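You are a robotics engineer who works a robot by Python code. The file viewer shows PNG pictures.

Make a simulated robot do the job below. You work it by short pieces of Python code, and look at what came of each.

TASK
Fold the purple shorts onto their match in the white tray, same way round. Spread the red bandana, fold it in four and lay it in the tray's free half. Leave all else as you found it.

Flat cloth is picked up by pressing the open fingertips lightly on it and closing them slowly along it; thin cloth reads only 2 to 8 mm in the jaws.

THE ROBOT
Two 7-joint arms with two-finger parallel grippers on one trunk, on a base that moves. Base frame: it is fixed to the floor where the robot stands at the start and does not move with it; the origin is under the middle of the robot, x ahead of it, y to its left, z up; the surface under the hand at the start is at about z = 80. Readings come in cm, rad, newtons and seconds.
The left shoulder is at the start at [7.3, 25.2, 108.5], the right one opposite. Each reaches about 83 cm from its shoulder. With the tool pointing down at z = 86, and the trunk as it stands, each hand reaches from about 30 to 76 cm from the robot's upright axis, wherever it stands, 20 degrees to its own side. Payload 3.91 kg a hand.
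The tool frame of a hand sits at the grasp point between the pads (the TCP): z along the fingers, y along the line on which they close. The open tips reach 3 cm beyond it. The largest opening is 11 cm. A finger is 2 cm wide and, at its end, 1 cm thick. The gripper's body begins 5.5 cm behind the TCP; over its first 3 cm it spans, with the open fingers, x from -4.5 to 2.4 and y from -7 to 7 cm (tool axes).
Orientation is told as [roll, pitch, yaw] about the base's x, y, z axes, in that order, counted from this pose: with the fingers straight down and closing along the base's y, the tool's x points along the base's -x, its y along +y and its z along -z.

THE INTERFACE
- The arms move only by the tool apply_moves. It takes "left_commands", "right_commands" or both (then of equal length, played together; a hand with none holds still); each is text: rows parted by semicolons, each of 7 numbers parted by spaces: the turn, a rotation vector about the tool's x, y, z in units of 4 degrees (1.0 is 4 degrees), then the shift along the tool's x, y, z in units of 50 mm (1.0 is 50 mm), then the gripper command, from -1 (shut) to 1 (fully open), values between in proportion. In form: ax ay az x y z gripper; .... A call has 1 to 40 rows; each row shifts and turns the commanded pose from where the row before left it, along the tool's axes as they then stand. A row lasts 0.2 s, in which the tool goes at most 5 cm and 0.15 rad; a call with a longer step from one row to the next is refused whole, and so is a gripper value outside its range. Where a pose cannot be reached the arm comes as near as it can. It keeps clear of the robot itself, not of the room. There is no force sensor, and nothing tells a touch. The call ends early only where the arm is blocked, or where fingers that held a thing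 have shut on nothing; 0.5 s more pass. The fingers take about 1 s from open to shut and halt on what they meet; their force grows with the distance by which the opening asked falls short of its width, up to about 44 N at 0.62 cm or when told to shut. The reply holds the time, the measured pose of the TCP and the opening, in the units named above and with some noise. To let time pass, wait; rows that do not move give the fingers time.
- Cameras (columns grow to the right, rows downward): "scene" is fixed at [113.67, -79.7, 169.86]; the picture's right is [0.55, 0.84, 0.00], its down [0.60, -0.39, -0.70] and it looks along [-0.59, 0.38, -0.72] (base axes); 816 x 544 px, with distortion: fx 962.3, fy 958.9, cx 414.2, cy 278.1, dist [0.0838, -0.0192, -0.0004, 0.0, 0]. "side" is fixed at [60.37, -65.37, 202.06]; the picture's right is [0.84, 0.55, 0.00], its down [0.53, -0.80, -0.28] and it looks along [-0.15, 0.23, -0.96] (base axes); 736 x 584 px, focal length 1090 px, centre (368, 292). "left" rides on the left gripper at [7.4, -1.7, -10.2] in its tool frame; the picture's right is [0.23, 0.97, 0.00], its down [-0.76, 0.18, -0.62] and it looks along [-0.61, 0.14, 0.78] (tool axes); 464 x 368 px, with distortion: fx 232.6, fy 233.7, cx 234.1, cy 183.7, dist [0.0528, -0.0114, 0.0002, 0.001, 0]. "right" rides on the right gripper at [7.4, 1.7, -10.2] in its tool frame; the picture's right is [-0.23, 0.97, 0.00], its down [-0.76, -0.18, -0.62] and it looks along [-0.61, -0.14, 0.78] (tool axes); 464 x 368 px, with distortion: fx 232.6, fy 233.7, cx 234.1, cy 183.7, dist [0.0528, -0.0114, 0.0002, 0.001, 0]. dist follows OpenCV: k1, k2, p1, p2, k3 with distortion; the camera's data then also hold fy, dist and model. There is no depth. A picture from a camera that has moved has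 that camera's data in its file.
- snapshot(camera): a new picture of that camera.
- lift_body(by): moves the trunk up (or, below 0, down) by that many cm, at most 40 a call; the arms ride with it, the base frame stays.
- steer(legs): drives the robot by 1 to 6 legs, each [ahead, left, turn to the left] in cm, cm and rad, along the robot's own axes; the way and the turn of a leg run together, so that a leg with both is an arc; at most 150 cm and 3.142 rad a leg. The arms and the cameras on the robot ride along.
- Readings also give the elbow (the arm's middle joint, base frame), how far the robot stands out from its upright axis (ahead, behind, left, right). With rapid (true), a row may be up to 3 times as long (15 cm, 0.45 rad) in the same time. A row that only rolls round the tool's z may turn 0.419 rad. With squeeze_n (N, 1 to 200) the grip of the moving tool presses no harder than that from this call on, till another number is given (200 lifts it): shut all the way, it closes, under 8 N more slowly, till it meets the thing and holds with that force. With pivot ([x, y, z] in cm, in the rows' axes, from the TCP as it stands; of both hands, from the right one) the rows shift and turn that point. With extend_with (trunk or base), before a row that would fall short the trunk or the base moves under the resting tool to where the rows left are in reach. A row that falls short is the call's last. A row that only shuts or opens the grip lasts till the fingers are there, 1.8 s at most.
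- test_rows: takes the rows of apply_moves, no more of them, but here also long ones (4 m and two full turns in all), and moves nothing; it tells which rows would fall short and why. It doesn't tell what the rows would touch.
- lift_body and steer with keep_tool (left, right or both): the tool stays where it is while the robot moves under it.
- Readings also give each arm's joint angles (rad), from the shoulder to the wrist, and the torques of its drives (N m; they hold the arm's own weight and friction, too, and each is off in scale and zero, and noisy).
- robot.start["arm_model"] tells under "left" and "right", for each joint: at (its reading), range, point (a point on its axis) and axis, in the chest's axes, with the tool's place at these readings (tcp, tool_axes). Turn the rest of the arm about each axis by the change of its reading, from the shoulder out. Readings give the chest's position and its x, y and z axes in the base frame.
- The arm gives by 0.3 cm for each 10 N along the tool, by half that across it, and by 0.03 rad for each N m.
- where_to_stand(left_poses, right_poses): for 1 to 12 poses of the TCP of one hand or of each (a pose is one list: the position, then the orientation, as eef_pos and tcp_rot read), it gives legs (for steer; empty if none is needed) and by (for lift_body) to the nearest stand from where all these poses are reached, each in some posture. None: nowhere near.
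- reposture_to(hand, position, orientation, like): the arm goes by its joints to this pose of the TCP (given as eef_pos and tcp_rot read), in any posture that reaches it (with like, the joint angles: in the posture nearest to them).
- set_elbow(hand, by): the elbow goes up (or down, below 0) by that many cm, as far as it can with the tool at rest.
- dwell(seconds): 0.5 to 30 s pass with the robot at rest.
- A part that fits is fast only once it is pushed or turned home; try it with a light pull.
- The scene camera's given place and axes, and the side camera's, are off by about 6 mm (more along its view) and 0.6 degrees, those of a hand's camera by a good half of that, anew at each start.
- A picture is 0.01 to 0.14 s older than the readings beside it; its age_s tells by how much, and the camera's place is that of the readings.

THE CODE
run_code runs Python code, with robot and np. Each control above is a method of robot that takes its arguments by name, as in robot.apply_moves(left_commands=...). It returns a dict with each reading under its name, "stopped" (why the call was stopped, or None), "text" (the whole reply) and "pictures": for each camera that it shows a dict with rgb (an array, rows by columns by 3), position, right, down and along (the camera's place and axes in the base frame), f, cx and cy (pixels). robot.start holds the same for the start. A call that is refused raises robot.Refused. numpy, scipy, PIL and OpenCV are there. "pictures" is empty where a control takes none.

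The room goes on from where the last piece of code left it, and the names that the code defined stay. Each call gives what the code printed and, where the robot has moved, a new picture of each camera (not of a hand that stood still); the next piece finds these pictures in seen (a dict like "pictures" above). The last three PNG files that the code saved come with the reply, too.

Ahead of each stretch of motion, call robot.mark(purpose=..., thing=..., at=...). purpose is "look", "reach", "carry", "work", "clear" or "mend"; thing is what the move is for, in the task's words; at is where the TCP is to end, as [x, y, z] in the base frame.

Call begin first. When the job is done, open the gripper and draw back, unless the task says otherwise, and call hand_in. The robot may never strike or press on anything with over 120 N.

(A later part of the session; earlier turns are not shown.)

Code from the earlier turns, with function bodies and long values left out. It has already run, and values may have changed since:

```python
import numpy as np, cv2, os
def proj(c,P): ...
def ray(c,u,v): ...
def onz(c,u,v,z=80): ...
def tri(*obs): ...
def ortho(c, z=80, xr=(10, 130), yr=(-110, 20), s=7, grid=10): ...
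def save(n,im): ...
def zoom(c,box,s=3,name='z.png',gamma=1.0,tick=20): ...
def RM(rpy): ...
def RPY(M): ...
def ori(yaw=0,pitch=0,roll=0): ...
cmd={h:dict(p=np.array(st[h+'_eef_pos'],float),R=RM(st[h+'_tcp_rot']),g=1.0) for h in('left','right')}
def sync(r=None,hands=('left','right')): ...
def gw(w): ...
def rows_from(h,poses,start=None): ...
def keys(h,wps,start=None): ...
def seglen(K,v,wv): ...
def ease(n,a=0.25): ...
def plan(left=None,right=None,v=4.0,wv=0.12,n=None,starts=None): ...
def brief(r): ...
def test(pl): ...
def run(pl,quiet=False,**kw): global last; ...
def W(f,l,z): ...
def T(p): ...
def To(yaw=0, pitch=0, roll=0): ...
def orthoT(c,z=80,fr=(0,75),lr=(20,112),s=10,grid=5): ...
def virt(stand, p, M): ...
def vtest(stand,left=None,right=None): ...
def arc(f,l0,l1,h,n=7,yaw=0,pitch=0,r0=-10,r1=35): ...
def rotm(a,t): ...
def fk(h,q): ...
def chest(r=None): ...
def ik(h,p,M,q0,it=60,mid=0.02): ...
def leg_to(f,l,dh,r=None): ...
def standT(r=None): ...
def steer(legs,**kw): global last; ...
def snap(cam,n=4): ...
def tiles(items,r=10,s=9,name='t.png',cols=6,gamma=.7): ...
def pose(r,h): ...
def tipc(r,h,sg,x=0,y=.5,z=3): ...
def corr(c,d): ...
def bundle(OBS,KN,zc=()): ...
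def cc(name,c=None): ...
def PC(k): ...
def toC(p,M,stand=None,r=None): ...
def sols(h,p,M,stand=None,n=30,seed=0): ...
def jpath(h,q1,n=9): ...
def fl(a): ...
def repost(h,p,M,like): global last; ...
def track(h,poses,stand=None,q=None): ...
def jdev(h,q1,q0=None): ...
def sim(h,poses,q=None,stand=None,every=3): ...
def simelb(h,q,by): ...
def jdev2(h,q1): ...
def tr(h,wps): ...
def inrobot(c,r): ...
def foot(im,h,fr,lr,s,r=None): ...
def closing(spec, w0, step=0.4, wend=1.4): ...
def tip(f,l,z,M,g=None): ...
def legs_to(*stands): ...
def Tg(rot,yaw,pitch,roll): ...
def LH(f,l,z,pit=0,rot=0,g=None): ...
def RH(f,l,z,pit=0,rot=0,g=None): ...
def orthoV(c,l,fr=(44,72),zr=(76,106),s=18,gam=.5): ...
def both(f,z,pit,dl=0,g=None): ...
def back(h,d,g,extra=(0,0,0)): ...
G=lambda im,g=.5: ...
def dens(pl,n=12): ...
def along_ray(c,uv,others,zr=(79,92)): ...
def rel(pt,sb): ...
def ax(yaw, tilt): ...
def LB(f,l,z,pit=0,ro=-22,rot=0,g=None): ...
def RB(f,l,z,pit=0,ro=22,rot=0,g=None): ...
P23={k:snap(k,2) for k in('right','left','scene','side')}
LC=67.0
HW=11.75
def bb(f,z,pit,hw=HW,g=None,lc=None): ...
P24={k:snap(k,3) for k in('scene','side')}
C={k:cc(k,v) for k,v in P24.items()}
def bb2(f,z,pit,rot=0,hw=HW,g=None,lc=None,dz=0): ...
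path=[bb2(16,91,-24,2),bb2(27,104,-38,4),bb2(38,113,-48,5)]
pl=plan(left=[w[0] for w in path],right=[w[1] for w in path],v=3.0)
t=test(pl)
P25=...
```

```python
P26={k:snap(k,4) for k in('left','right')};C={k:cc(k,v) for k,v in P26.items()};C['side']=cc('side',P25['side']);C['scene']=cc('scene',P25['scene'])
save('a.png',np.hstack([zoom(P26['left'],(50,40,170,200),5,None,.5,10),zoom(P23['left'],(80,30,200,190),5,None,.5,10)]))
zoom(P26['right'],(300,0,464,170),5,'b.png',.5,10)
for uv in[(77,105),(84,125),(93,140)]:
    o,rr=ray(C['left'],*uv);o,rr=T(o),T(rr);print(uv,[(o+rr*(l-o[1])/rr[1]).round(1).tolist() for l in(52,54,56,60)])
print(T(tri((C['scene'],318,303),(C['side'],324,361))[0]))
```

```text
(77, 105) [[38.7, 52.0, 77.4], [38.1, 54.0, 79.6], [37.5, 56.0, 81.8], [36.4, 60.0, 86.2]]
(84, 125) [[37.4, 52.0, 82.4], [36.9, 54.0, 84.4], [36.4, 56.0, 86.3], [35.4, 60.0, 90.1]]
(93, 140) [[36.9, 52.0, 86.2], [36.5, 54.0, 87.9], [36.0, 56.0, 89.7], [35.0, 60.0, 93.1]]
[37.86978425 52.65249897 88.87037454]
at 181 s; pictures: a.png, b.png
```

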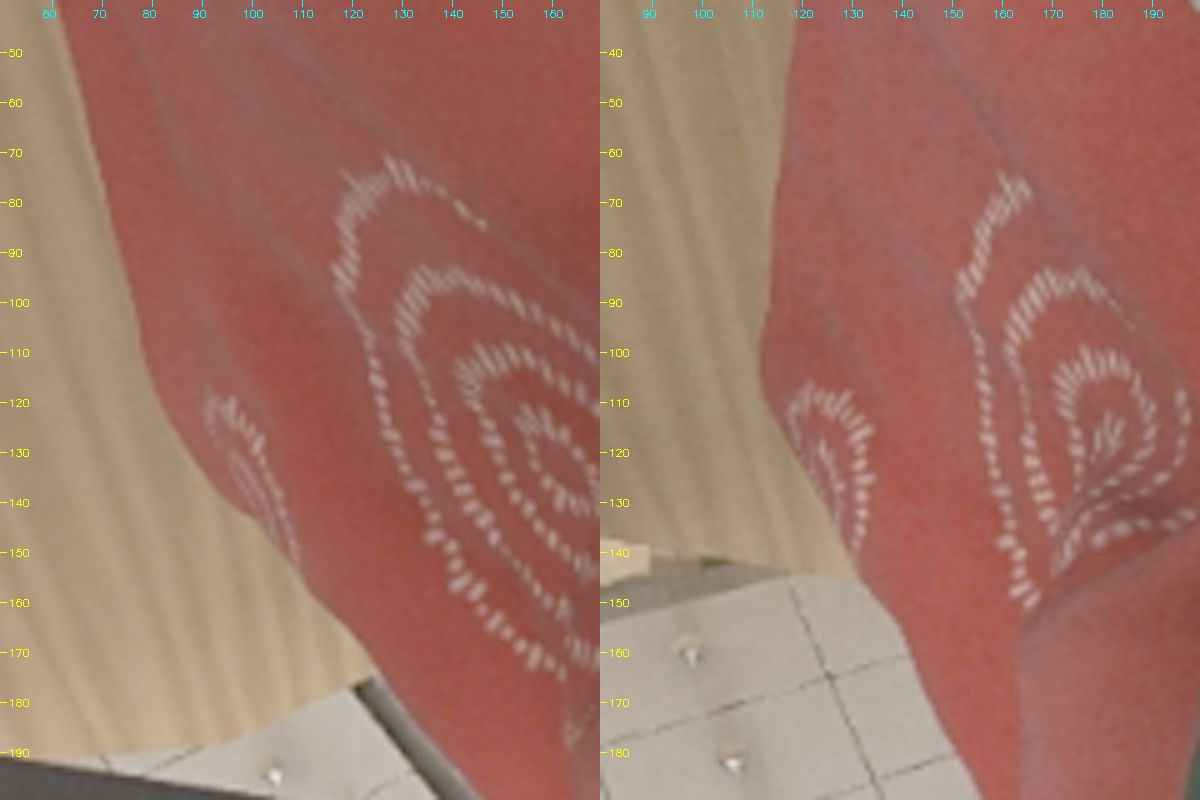

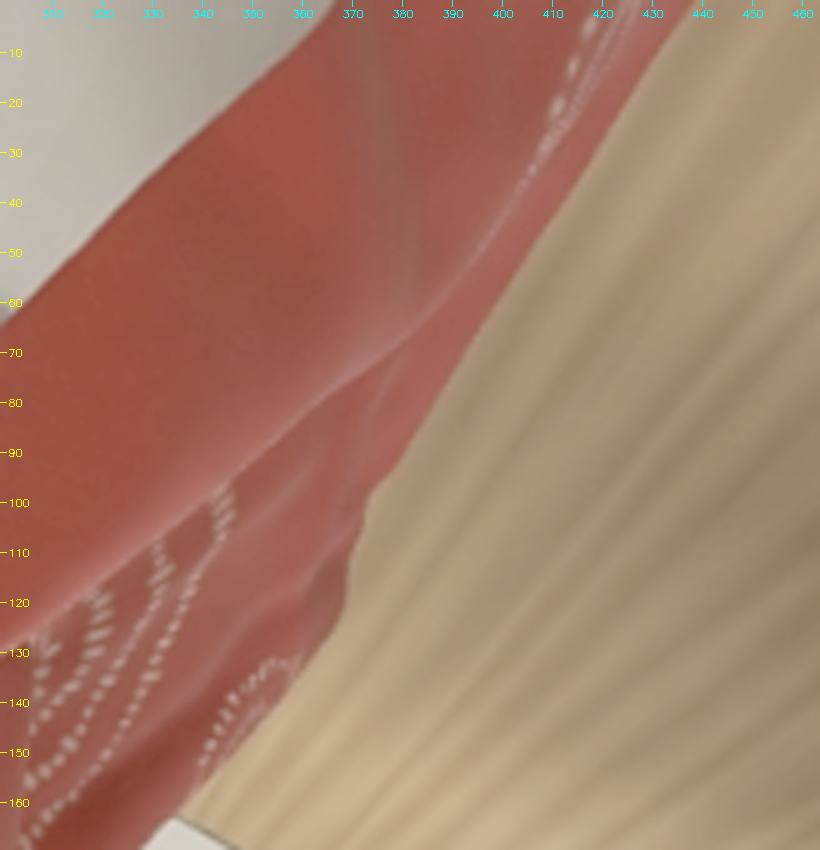

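```python
LC=68
path=[bb2(46,113,-52,16),bb2(45.5,108,-52,16),bb2(38,105.5,-48,15),bb2(30.5,99.5,-42,13),bb2(22.8,91.7,-32,11),bb2(18,85.7,-22,9.5),bb2(16.2,82.8,-15,9)]
ext=[bb2(11,82.4,-3,9),bb2(14,92,-8,9)]
for sb in[(-25,72,8),(-26,73,9),(-27,74,10)]:
    tx=vtest(sb,left=[w[0][:2] for w in path+ext],right=[w[1][:2] for w in path+ext]);print(sb,tx[:400]);track('right',[path[0][1][:2],path[-1][1][:2],ext[0][1][:2]],sb)
```

```text
(-25, 72, 8) every row is in reach
   [ 47.4  55.  114.7] [-0.54  2.29  1.33  1.38  1.96 -0.8  -1.41] err 0.00
   [17.5 55.2 85.5] [-0.38  2.05  0.6   2.41  1.36 -0.66 -0.37] err 0.00
   [12.9 55.3 85.2] [-0.38  2.06  0.61  2.44  1.6  -0.74 -0.43] err 0.00
(-26, 73, 9) every row is in reach
   [ 47.4  55.  114.7] [-0.54  2.27  1.33  1.35  1.99 -0.82 -1.46] err 0.00
   [17.5 55.2 85.5] [-0.34  1.99  0.56  2.38  1.41 -0.68 -0.45] err 0.00
   [12.9 55.3 85.2] [-0.33  2.01  0.55  2.42  1.64 -0.76 -0.51] err 0.00
(-27, 74, 10) every row is in reach
   [ 47.4  55.  114.7] [-0.55  2.25  1.34  1.31  2.01 -0.84 -1.51] err 0.00
   [17.5 55.2 85.5] [-0.3   1.93  0.53  2.36  1.46 -0.7  -0.54] err 0.00
   [12.9 55.3 85.2] [-0.27  1.95  0.51  2.4   1.67 -0.79 -0.58] err 0.00
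at 181 s; pictures: scene, side
```

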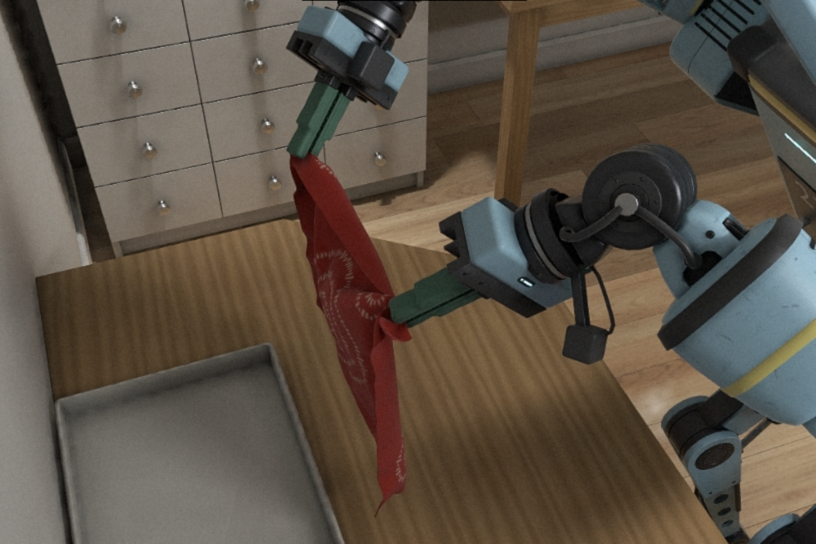

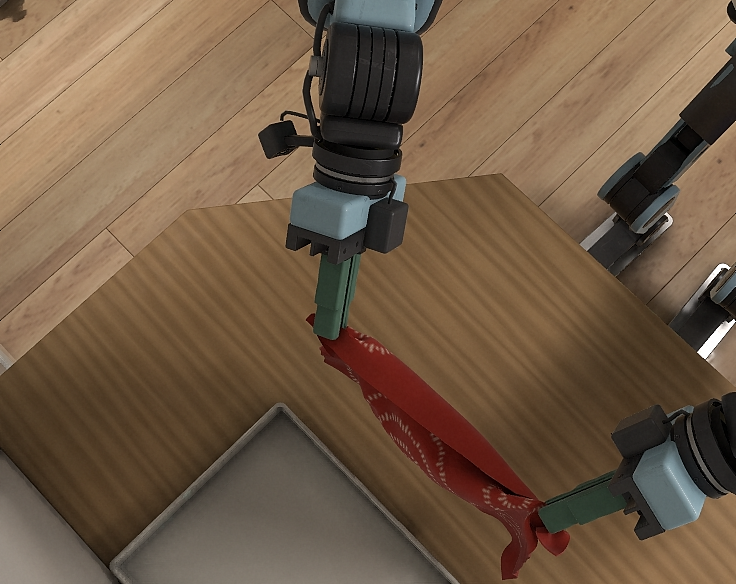

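```python
sb=(-26,70.5,6)
tx=vtest(sb,left=[w[0][:2] for w in path+ext],right=[w[1][:2] for w in path+ext]);print(tx[:300])
if 'every row' in tx:
    robot.mark(purpose='mend',thing='red bandana, spread again with the corner combed out',at=fl(path[-1][0][0]))
    r=steer([leg_to(*sb)])
    if not r['stopped']:
        pl=plan(left=[w[0] for w in path[:3]],right=[w[1] for w in path[:3]],v=1.5);t=test(pl)
        if 'every row' in t['text']:
            r=run(pl)
```

```text
every row is in reach
t 182.3 stopped: None base [74.0, 11.12, -1.674] chest [73.56, 5.14, 109.16]
  left [75.24, -56.31, 114.73] [ 50.1 -14.6 161.6] w 0.23 err [0. 0. 0.] q [2.274, 0.471, -1.239, 1.524, 1.162, -1.25, -0.592] elb [107.91, -30.51, 114.09]
  right [49.43, -55.51, 114.74] [-49.7 -14.6  14.8] w 0.27 err [0. 0. 0.] q [-0.539, 2.449, 1.375, 1.445, 1.747, -0.857, -1.014] elb [26.92, -16.39, 120.5]
(array([-26.26,  70.07]), np.float64(6.09)) [array([ 39.44,  85.3 , 114.73]), array([ 44.02,  59.89, 114.74])]
every row is in reach
t 186.5 stopped: None base [73.99, 11.1, -1.674] chest [73.56, 5.22, 109.18]
  left [71.34, -48.47, 107.45] [ 50.2 -14.5 166.3] w 0.23 err [-0.02  0.1   0.09] q [2.189, 0.457, -1.323, 1.868, 0.932, -1.374, -0.173] elb [107.3, -31.11, 111.29]
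  right [45.67, -49.82, 107.46] [-50.1 -14.5  20. ] w 0.27 err [0.02 0.1  0.1 ] q [-0.616, 2.192, 1.347, 1.74, 1.689, -0.75, -1.075] elb [21.0, -11.38, 116.28]
at 187 s; pictures: scene, right, left, side
```

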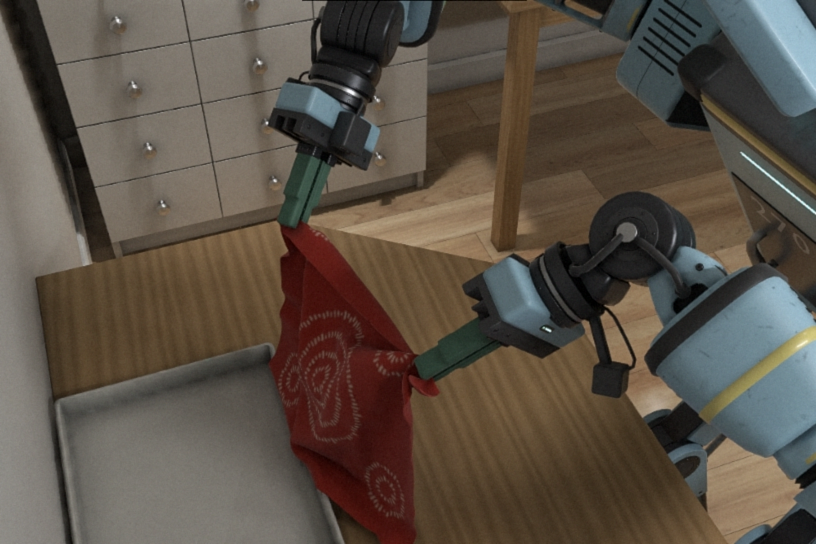

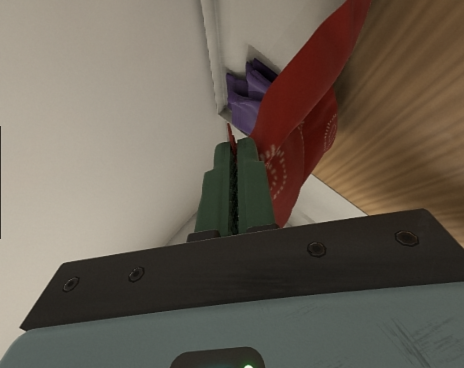

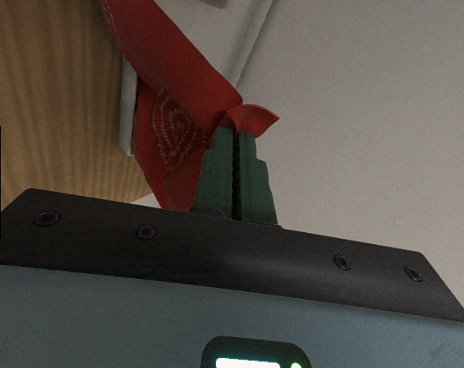

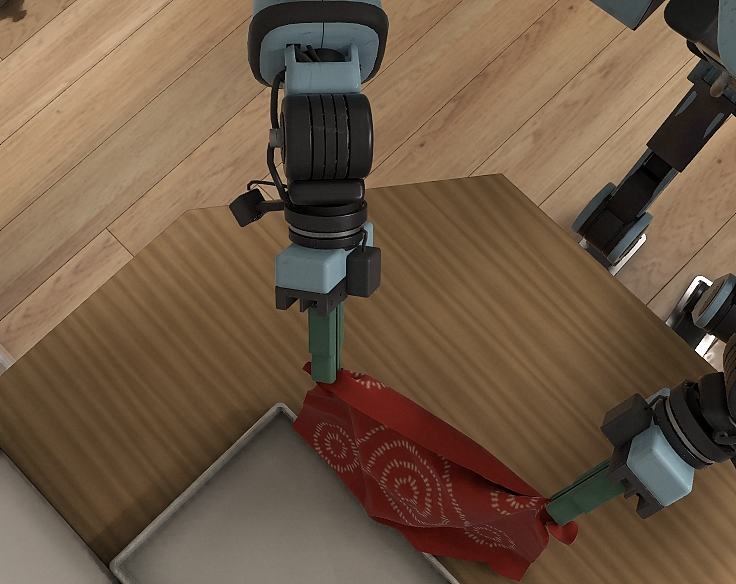

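```python
pl=plan(left=[w[0] for w in path[3:]],right=[w[1] for w in path[3:]],v=1.8);t=test(pl)
if 'every row' in t['text']:
    r=run(pl)
    P27={k:snap(k,2) for k in('scene','side')};C={k:cc(k,v) for k,v in P27.items()}
    save('o1.png',G(np.hstack([orthoT(C[k],80.2,(4,48),(47,87),15,2) for k in('side','scene')]),.7))
```

```text
every row is in reach
t 193.7 stopped: None base [73.99, 11.1, -1.674] chest [73.56, 5.22, 109.21]
  left [76.07, -29.81, 85.55] [ 16.2 -20.9 171.2] w 0.23 err [0.03 0.13 0.06] q [1.803, 0.672, -1.454, 2.325, 1.047, -1.325, 0.077] elb [114.01, -27.47, 100.01]
  right [50.32, -28.55, 85.55] [-16.  -21.2   3.1] w 0.27 err [-0.01  0.04  0.06] q [-0.768, 2.04, 1.065, 2.335, 1.37, -0.841, -0.407] elb [18.2, -8.09, 111.32]
at 194 s; pictures: scene, right, left, side, o1.png
```

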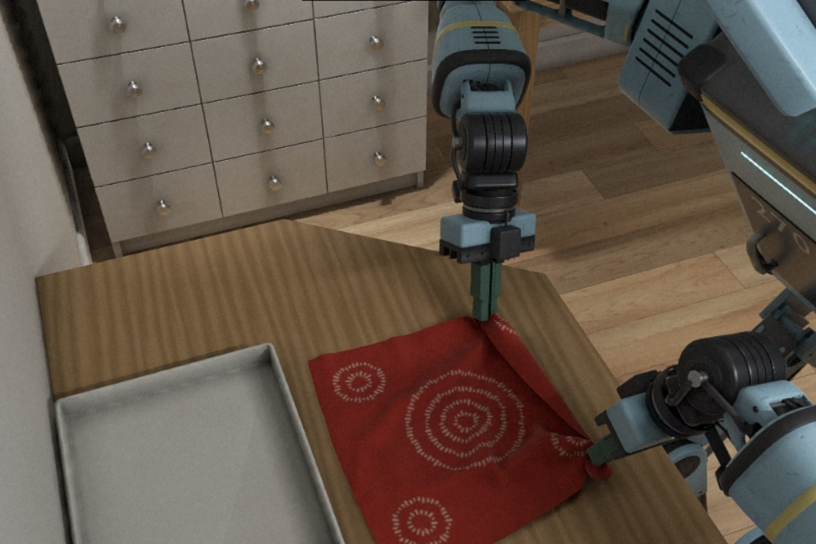

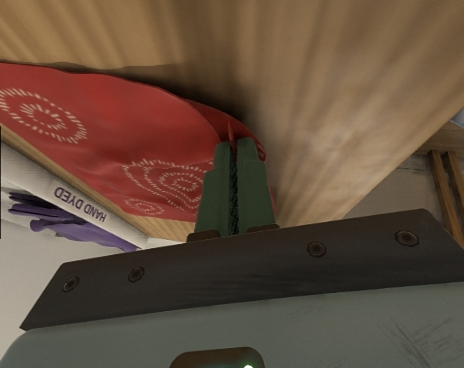

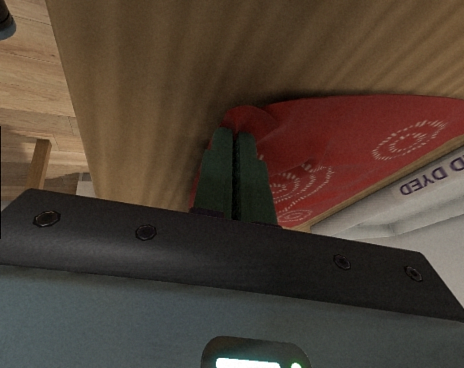

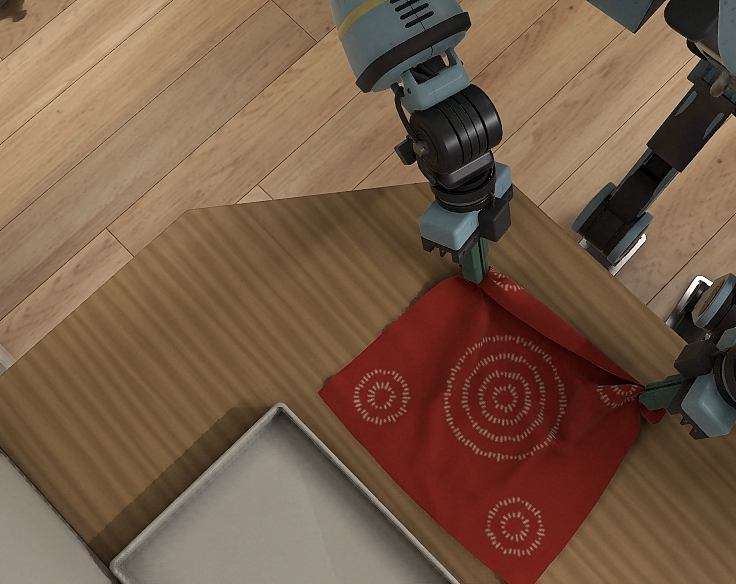

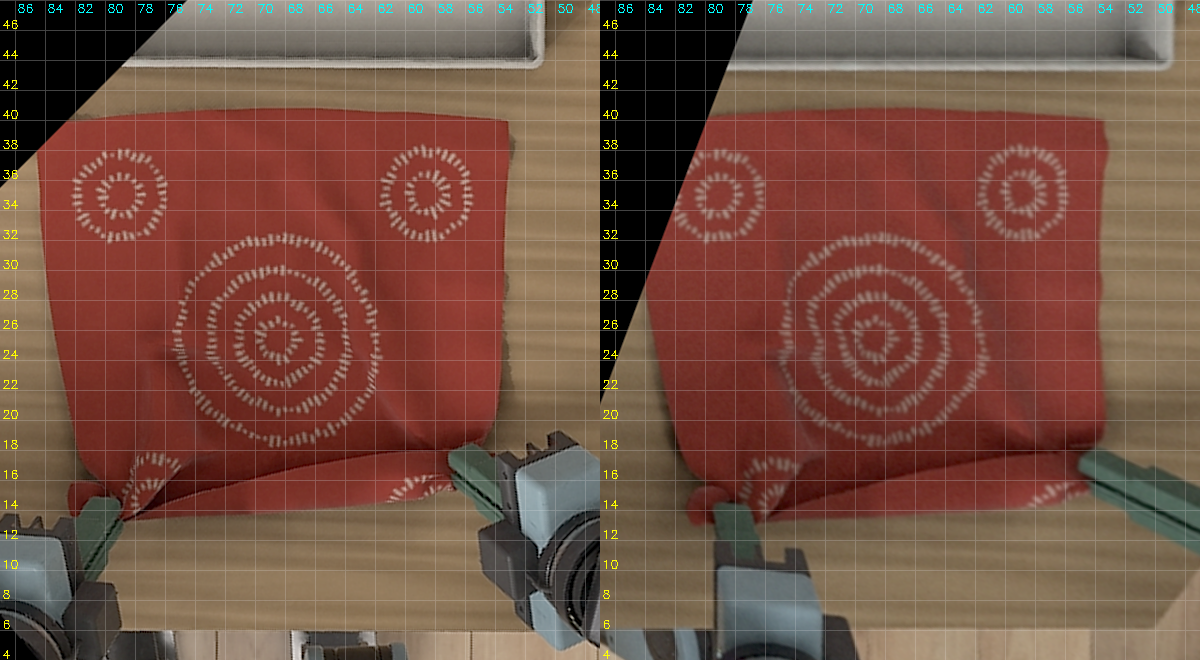

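```python
Lw=[LB(13.2,80.2,81.6,-18,-18,5),LB(12.8,80.4,81.4,-14,-16,3,gw(1.5)),LB(9.5,82.2,81.2,-6,-12,0,gw(1.8)),LB(6.8,83.6,81.3,0,-10,0,gw(2.2))]
Rw=[RB(15.6,56.3,81.6,-20,18,5),RB(15.0,56.2,81.4,-16,16,3,gw(1.3)),RB(10.5,55.8,81.1,-6,12,0,gw(1.3)),RB(6.8,55.4,81.2,2,10,0,gw(1.6))]
p1=plan(left=Lw[:1],right=Rw[:1],v=1.0,wv=.05)
ends=lambda p:{h:dict(p=p[h][-1][0],R=p[h][-1][1],g=p[h][-1][2]) for h in p}
p2={'left':[(Lw[0][0],Lw[0][1],Lw[1][2]),(Lw[1][0],Lw[1][1],Lw[1][2])],'right':[(Rw[0][0],Rw[0][1],Rw[1][2]),(Rw[1][0],Rw[1][1],Rw[1][2])]}
p3=plan(left=Lw[2:],right=Rw[2:],v=1.1,wv=.06,starts=ends(p2))
p4=plan(left=[LB(8,85,87,0,-12,0,gw(3.5)),LB(18,87,95,0,-15,0,gw(5))],right=[RB(8,54,87,0,12,0,gw(3.5)),RB(18,51,95,0,15,0,gw(5))],v=3.5,starts=ends(p3))
pl={h:p1[h]+p2[h]+p3[h]+p4[h] for h in p1};print(len(pl['left']));t=test(pl)
if 'every row' in t['text']:
    robot.mark(purpose='clear',thing='red bandana, let go and stroke the edge flat',at=fl(pl['left'][-1][0]))
    r=run(pl)
    P28={k:snap(k,2) for k in('scene','side')};C={k:cc(k,v) for k,v in P28.items()}
    save('o1.png',G(np.hstack([orthoT(C[k],80.2,(4,48),(47,89),14,2) for k in('side','scene')]),.7))
```

```text
22
right hand would fall short: row 11, 13, 16, 17 (row 11: joint 4 at its end (1 is at the shoulder); short by 0.8 cm and 0.035 rad; another posture of the arm reaches the last pose; with extend_with the robot looks for a place from which the rows are in reach)
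at 194 s; pictures: scene, side
```

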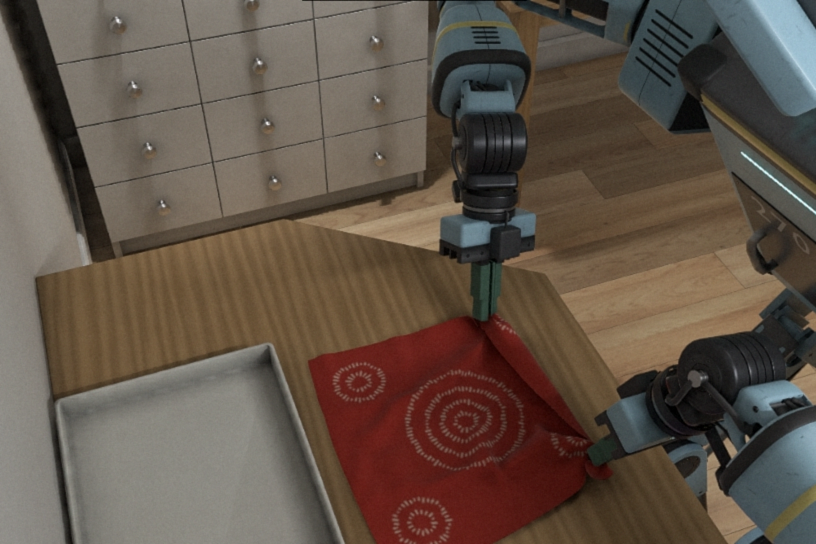

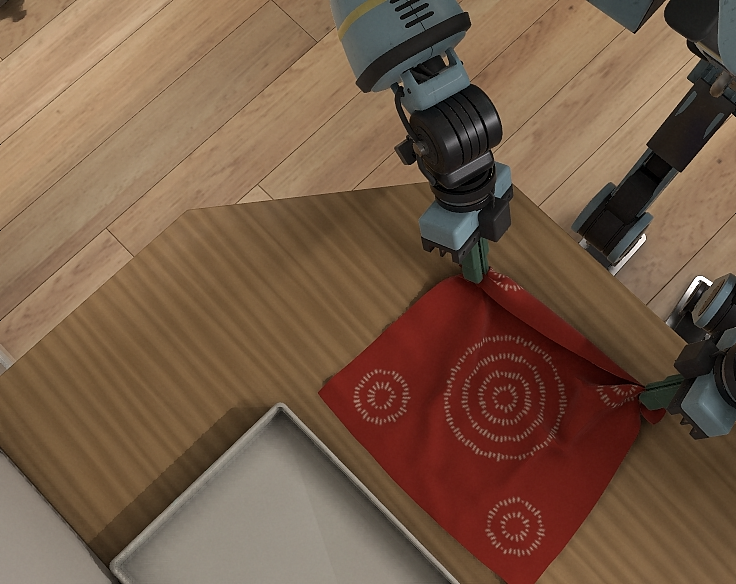

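```python
Lw=[LB(13.2,80.2,81.6,-15,-18,5),LB(12.8,80.4,81.4,-12,-16,3,gw(1.5)),LB(9.5,82.2,81.2,-2,-12,0,gw(1.8)),LB(6.8,83.6,81.3,6,-10,0,gw(2.2))]
Rw=[RB(15.6,56.3,81.6,-13,18,5),RB(15.0,56.2,81.4,-10,16,3,gw(1.3)),RB(10.5,55.8,81.1,3,12,0,gw(1.3)),RB(6.8,55.4,81.2,14,10,0,gw(1.6))]
p1=plan(left=Lw[:1],right=Rw[:1],v=1.0,wv=.05)
p2={'left':[(Lw[0][0],Lw[0][1],Lw[1][2]),Lw[1]],'right':[(Rw[0][0],Rw[0][1],Rw[1][2]),Rw[1]]}
p3=plan(left=Lw[2:],right=Rw[2:],v=1.1,wv=.06,starts=ends(p2))
p4=plan(left=[LB(8,85,87,4,-12,0,gw(3.5)),LB(18,87,95,0,-15,0,gw(5))],right=[RB(8,54,87,12,12,0,gw(3.5)),RB(18,51,95,0,15,0,gw(5))],v=3.5,starts=ends(p3))
pl={h:p1[h]+p2[h]+p3[h]+p4[h] for h in p1};print(len(pl['left']));t=test(pl)
if 'every row' in t['text']:
    robot.mark(purpose='clear',thing='red bandana, let go and stroke the edge flat',at=fl(pl['left'][-1][0]))
    r=run(pl)
    P28={k:snap(k,2) for k in('scene','side')};C={k:cc(k,v) for k,v in P28.items()}
    save('o1.png',G(np.hstack([orthoT(C[k],80.2,(4,48),(47,89),14,2) for k in('side','scene')]),.7))
```

```text
23
every row is in reach
t 203.7 stopped: None base [73.99, 11.11, -1.674] chest [73.56, 5.22, 109.19]
  left [82.16, -35.72, 97.92] [  0.  -14.8 168. ] w 4.83 err [0.04 0.14 0.02] q [2.073, 0.716, -1.269, 1.977, 1.756, -1.599, -0.394] elb [115.31, -27.9, 107.99]
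  right [45.43, -27.97, 97.95] [ -0.2 -14.8 -11.8] w 5.07 err [0.05 0.08 0.05] q [-0.525, 2.011, 1.26, 2.185, 1.939, -1.339, -0.459] elb [18.02, -6.0, 115.4]
at 204 s; pictures: scene, right, left, side, o1.png
```

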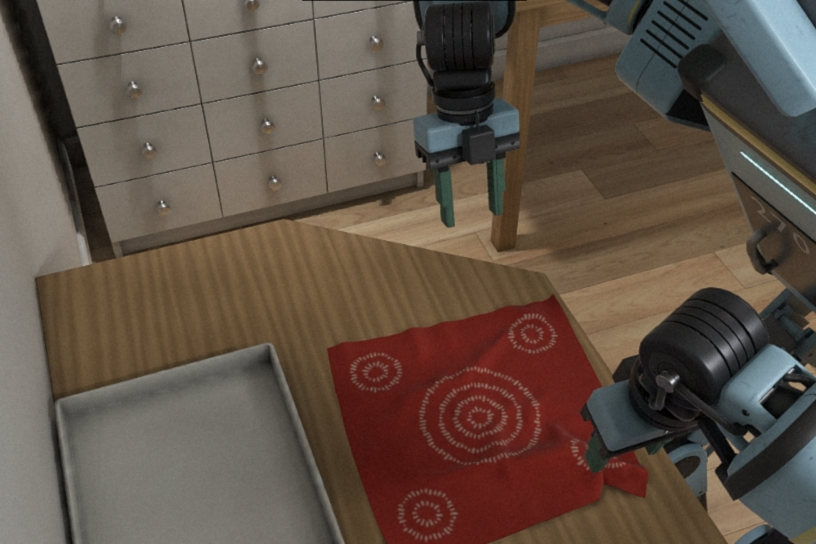

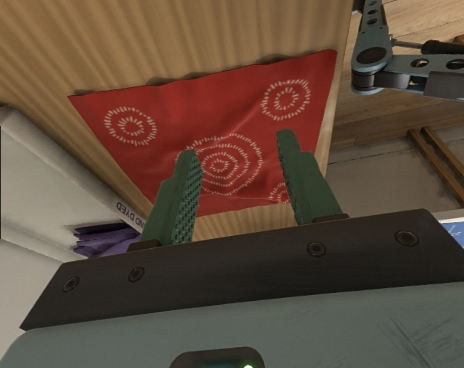

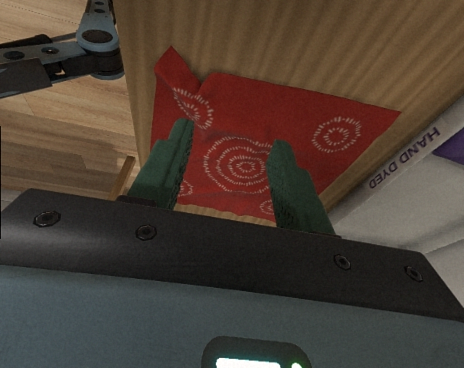

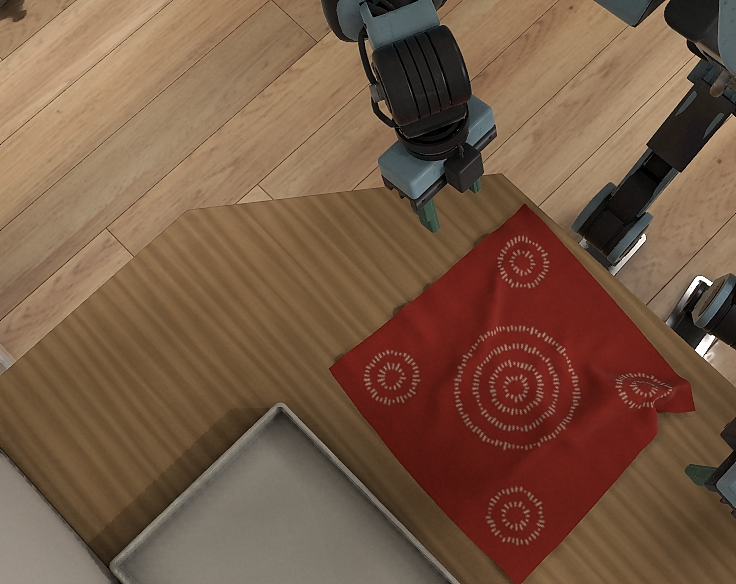

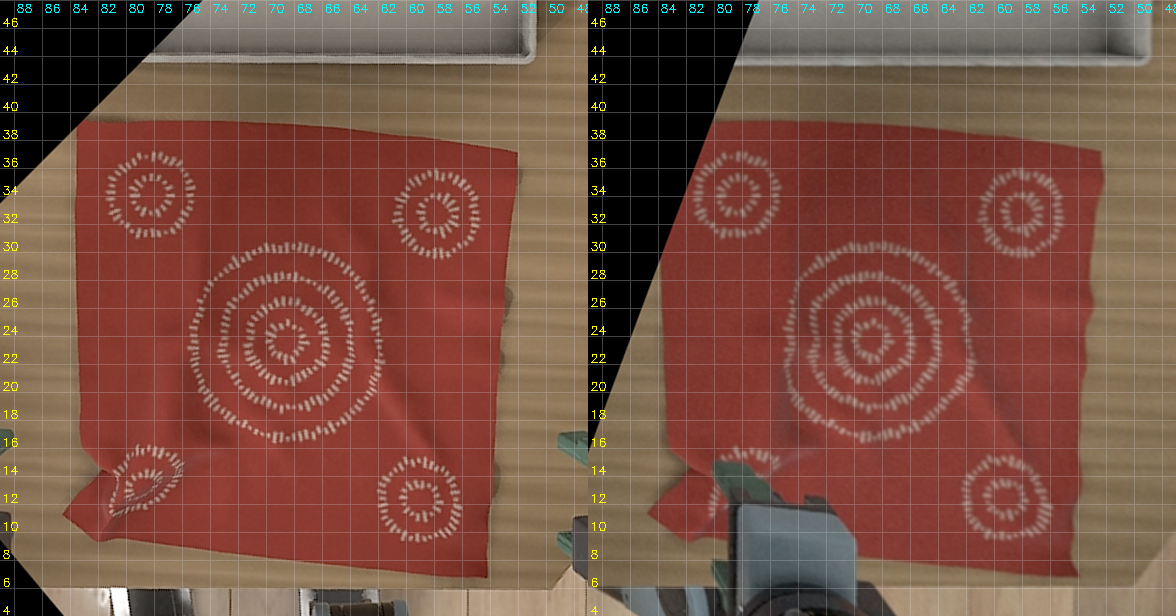

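```python
P28['left']=snap('left',4);P28['right']=snap('right',3);C={k:cc(k,v) for k,v in P28.items()}
save('a.png',np.hstack([zoom(P28['side'],(590,340,710,460),5,None,.6,10),zoom(P28['left'],(130,30,250,150),5,None,.5,10)]))
for n,o in[('B',((C['side'],694,411),(C['left'],171,45),(C['scene'],646,497))),('med',((C['side'],643,390),(C['left'],191,108))),('farL',((C['side'],521,585),(C['left'],402,111))),('farR',((C['side'],329,369),(C['scene'],327,348),(C['right'],67,96))),('nearR',((C['side'],526,204),(C['scene'],554,294),(C['right'],337,50))),('ctr',((C['side'],516,387),(C['scene'],481,416),(C['left'],246,166),(C['right'],219,165)))]:
    p,e=tri(*o);print(n,T(p).round(2),np.round(e,2))
save('o1.png',G(np.hstack([orthoT(C['left'],80.1,(4,44),(62,90),18,2),orthoT(C['right'],80.1,(4,44),(48,76),18,2)]),.6))
```

```text
B [11.08 84.59 79.91] [0.23 0.22 0.09]
med [13.86 78.82 81.59] [0.25 0.25]
farL [38.93 83.65 79.79] [0.13 0.13]
farR [37.17 52.04 79.86] [0.12 0.08 0.2 ]
nearR [ 6.81 54.26 80.27] [0.2  0.13 0.19]
ctr [23.46 68.43 79.72] [0.14 0.11 0.21 0.28]
at 204 s; pictures: a.png, o1.png
```

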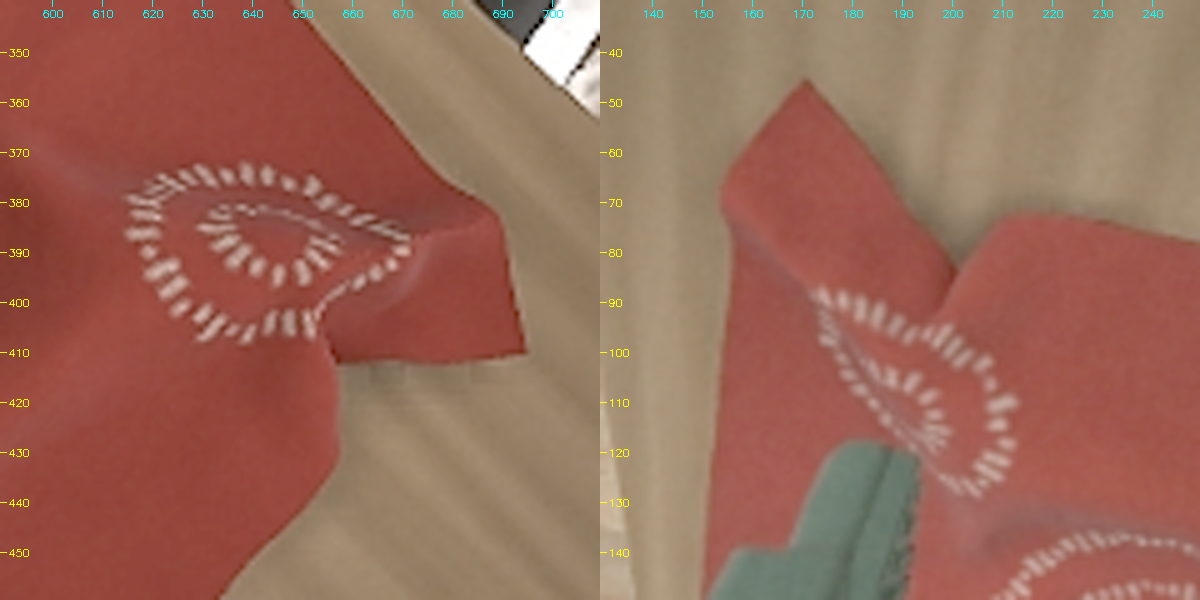

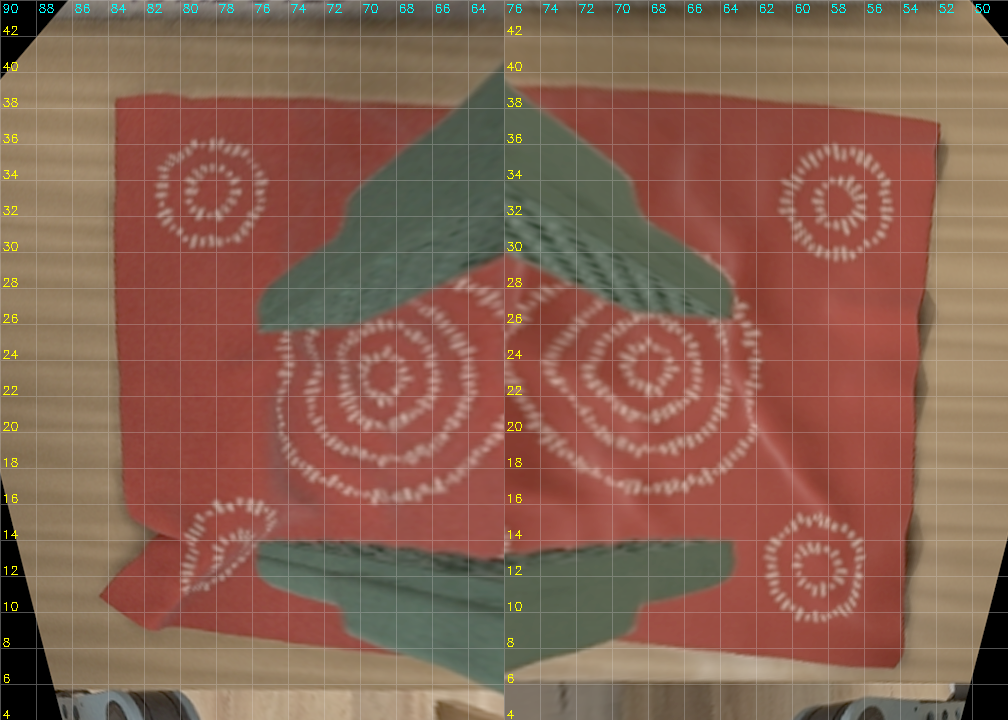

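```python
def pair(f,l,z,rot,hw,pit=0,ro=20,g=None,roL=None):
    a=np.radians(rot)
    return LB(f-hw*np.sin(a),l+hw*np.cos(a),z,pit,-(ro if roL is None else roL),rot,g),RB(f+hw*np.sin(a),l-hw*np.cos(a),z,pit,ro,rot,g)
def ptest(ps,sb=None):
    sb=sb or (*standT()[0],standT()[1])
    return vtest(sb,left=[w[0][:2] for w in ps],right=[w[1][:2] for w in ps])
for rot in(-45,-55,-62,-70):
  for f,l in((24,62),(24,66),(24,58)):
    print(rot,f,l,ptest([pair(f,l,92,rot,8),pair(f,l,86,rot,5.2),pair(f,l,80.2,rot,5.2),pair(f,l,97,rot,5.2)])[:150])
for rot in(55,65,75):
  for f,l in((22,62),(22,66)):
    print(rot,f,l,ptest([pair(f,l,92,rot,8),pair(f,l,86,rot,5.2),pair(f,l,80.2,rot,5.2),pair(f,l,97,rot,5.2)])[:150])
```

```text
-45 24 62 every row is in reach
-45 24 66 every row is in reach
-45 24 58 left hand would fall short: row 4 (row 4: the arm would meet the robot's body; short by 3.9 cm and 0.0 rad; no clear posture reaches the last pose fro
-55 24 62 left hand would fall short: row 4 (row 4: the arm would meet the robot's body; short by 0.9 cm and 0.0 rad; the last pose is in reach with the trunk m
-55 24 66 every row is in reach
-55 24 58 left hand would fall short: row 1, 2, 3, 4 (row 1: the arm would meet the robot's body; short by 2.5 cm and 0.087 rad; no clear posture reaches the la
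-62 24 62 left hand would fall short: row 1, 2, 3, 4 (row 1: the arm would meet the robot's body; short by 1.8 cm and 0.07 rad; no clear posture reaches the las
-62 24 66 every row is in reach
-62 24 58 left hand would fall short: row 1, 2, 3, 4 (row 1: the arm would meet the robot's body; short by 4.0 cm and 0.157 rad; no clear posture reaches the la
-70 24 62 left hand would fall short: row 1, 2, 3, 4 (row 1: the arm would meet the robot's body; short by 3.4 cm and 0.157 rad; no clear posture reaches the la
-70 24 66 left hand would fall short: row 1, 2, 4 (row 1: the arm would meet the robot's body; short by 1.5 cm and 0.07 rad; no clear posture reaches the last p
-70 24 58 left hand would fall short: row 1, 2, 3, 4 (row 1: the arm would meet the robot's body; short by 5.7 cm and 0.227 rad; no clear posture reaches the la
55 22 62 every row is in reach
55 22 66 right hand would fall short: row 4 (row 4: joint 2 at its end (1 is at the shoulder); short by 2.1 cm and 0.0 rad; another posture of the arm reaches 
65 22 62 every row is in reach
65 22 66 right hand would fall short: row 1, 2, 3, 4 (row 1: joint 2 at its end (1 is at the shoulder); short by 2.0 cm and 0.14 rad; another posture of the ar
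75 22 62 right hand would fall short: row 1, 2, 3, 4 (row 1: joint 2 at its end (1 is at the shoulder); short by 1.5 cm and 0.122 rad; another posture of the a
75 22 66 right hand would fall short: row 1, 2, 3, 4 (row 1: joint 2 at its end (1 is at the shoulder); short by 3.8 cm and 0.262 rad; another posture of the a
at 204 s; pictures: scene, side
```

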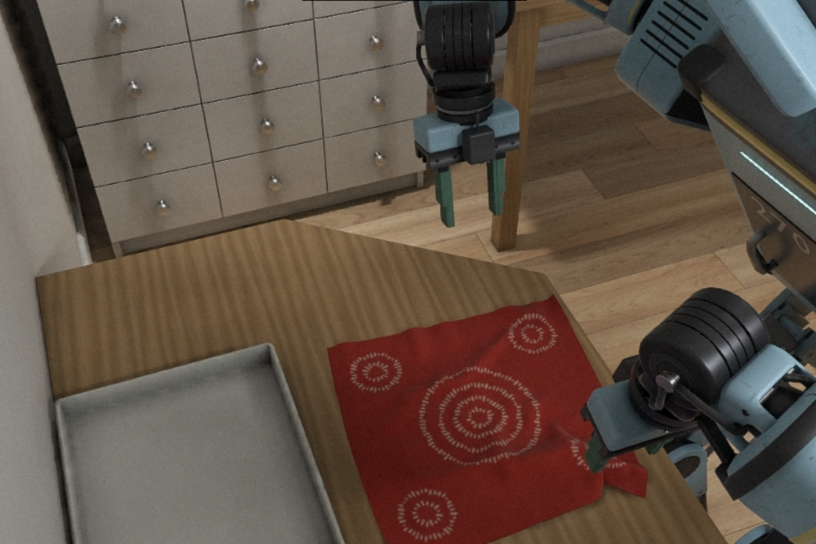

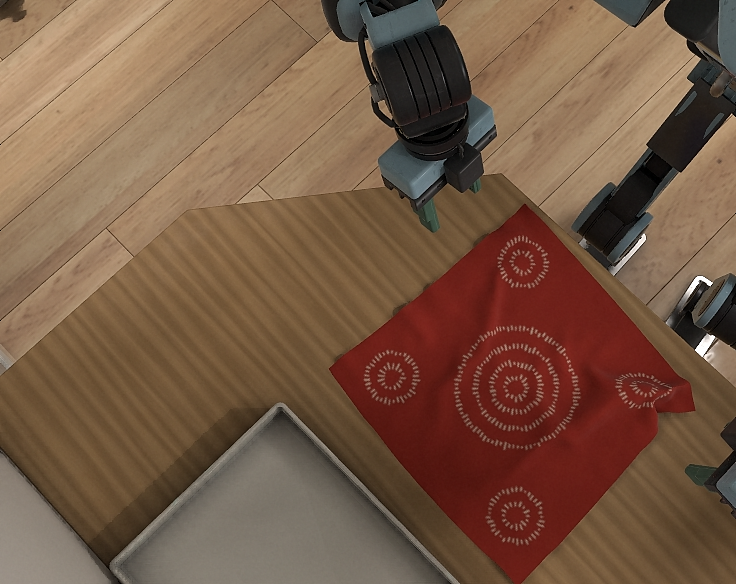

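```python
Lw=[LB(15,82.6,86,0,-8,0,gw(5)),LB(14.9,82.2,81.5,0,-5,0),LB(14.9,82.2,79.62,0,-5,0)]
Rw=[RB(22.3,55.4,86,0,12,-4,gw(4.6)),RB(22.3,55.7,83.2,0,12,-4),RB(22.3,55.7,83,0,12,-4)]
p1=plan(left=Lw[:2],right=Rw[:2],v=3.0);p2=plan(left=Lw[2:],right=Rw[2:],v=.8,starts=ends(p1))
pl={h:p1[h]+p2[h] for h in p1};t=test(pl)
if 'every row' in t['text']:
    robot.mark(purpose='reach',thing='red bandana, pleat and middle line',at=fl(Lw[-1][0]))
    r=run(pl)
    ez=r['left_eef_pos'][2]-cmd['left']['p'][2];print('give',ez)
    if ez<.7:
        dz=min(0,ez-.28)
        robot.mark(purpose='work',thing='red bandana, smooth the pleat',at=fl(LB(13.6,82.2,79.6,0,-5,0)[0]))
        pl={'left':[LB(14.9-(w-5)/2,82.2,79.62+dz,0,-5,0,gw(w)) for w in(5.0,5.4,5.8,6.2,6.6,7.0,7.4,7.75)]}
        pl['left']+=plan(left=[LB(13.6,82.2,82.6,0,-5,0,gw(7.75)),LB(19,81.5,84,0,-6,-2,gw(5.5)),LB(24,81,83,0,-8,-4,gw(4.6))],v=2.2,starts=ends(pl))['left']
        r=run(pl)
    P29={k:snap(k,3) for k in('scene','side','left','right')};C={k:cc(k,v) for k,v in P29.items()}
    ims=[orthoT(C['left'],79.85,(4,44),(62,90),18,2),orthoT(C['right'],79.95,(4,44),(48,76),18,2)]
    foot(ims[0],'left',(4,44),(62,90),18);foot(ims[1],'right',(4,44),(48,76),18);save('o1.png',G(np.hstack(ims),.6))
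    save('o2.png',G(np.hstack([orthoT(C[k],80.,(4,44),(47,89),14,2) for k in('side','scene')]),.7))
```

```text
every row is in reach
t 206.7 stopped: None base [73.99, 11.1, -1.674] chest [73.56, 5.25, 109.04]
  left [77.58, -31.62, 82.95] [-1.000e-01 -4.700e+00  1.678e+02] w 5.0 err [0.02 0.1  0.34] q [1.904, 0.539, -1.531, 2.04, 1.396, -1.51, -0.187] elb [109.9, -29.89, 101.9]
  right [49.28, -33.12, 85.95] [  0.  -12.3 -16. ] w 4.77 err [0.03 0.1  0.02] q [-0.759, 2.248, 1.129, 2.051, 1.682, -1.086, -0.304] elb [21.89, -13.81, 112.89]
give 0.3414159057247588
t 210.5 stopped: None base [73.99, 11.11, -1.674] chest [73.57, 5.22, 109.11]
  left [74.72, -40.29, 85.97] [  0.2  -8.1 164.1] w 4.58 err [ 0.08  0.14 -0.  ] q [1.962, 0.435, -1.471, 1.688, 1.503, -1.496, -0.504] elb [106.49, -31.2, 103.59]
  right [49.29, -33.15, 85.97] [  0.  -12.3 -16. ] w 4.77 err [0.04 0.07 0.04] q [-0.761, 2.248, 1.129, 2.051, 1.682, -1.086, -0.305] elb [21.89, -13.81, 112.89]
at 210 s; pictures: scene, right, left, side, o1.png, o2.png
```

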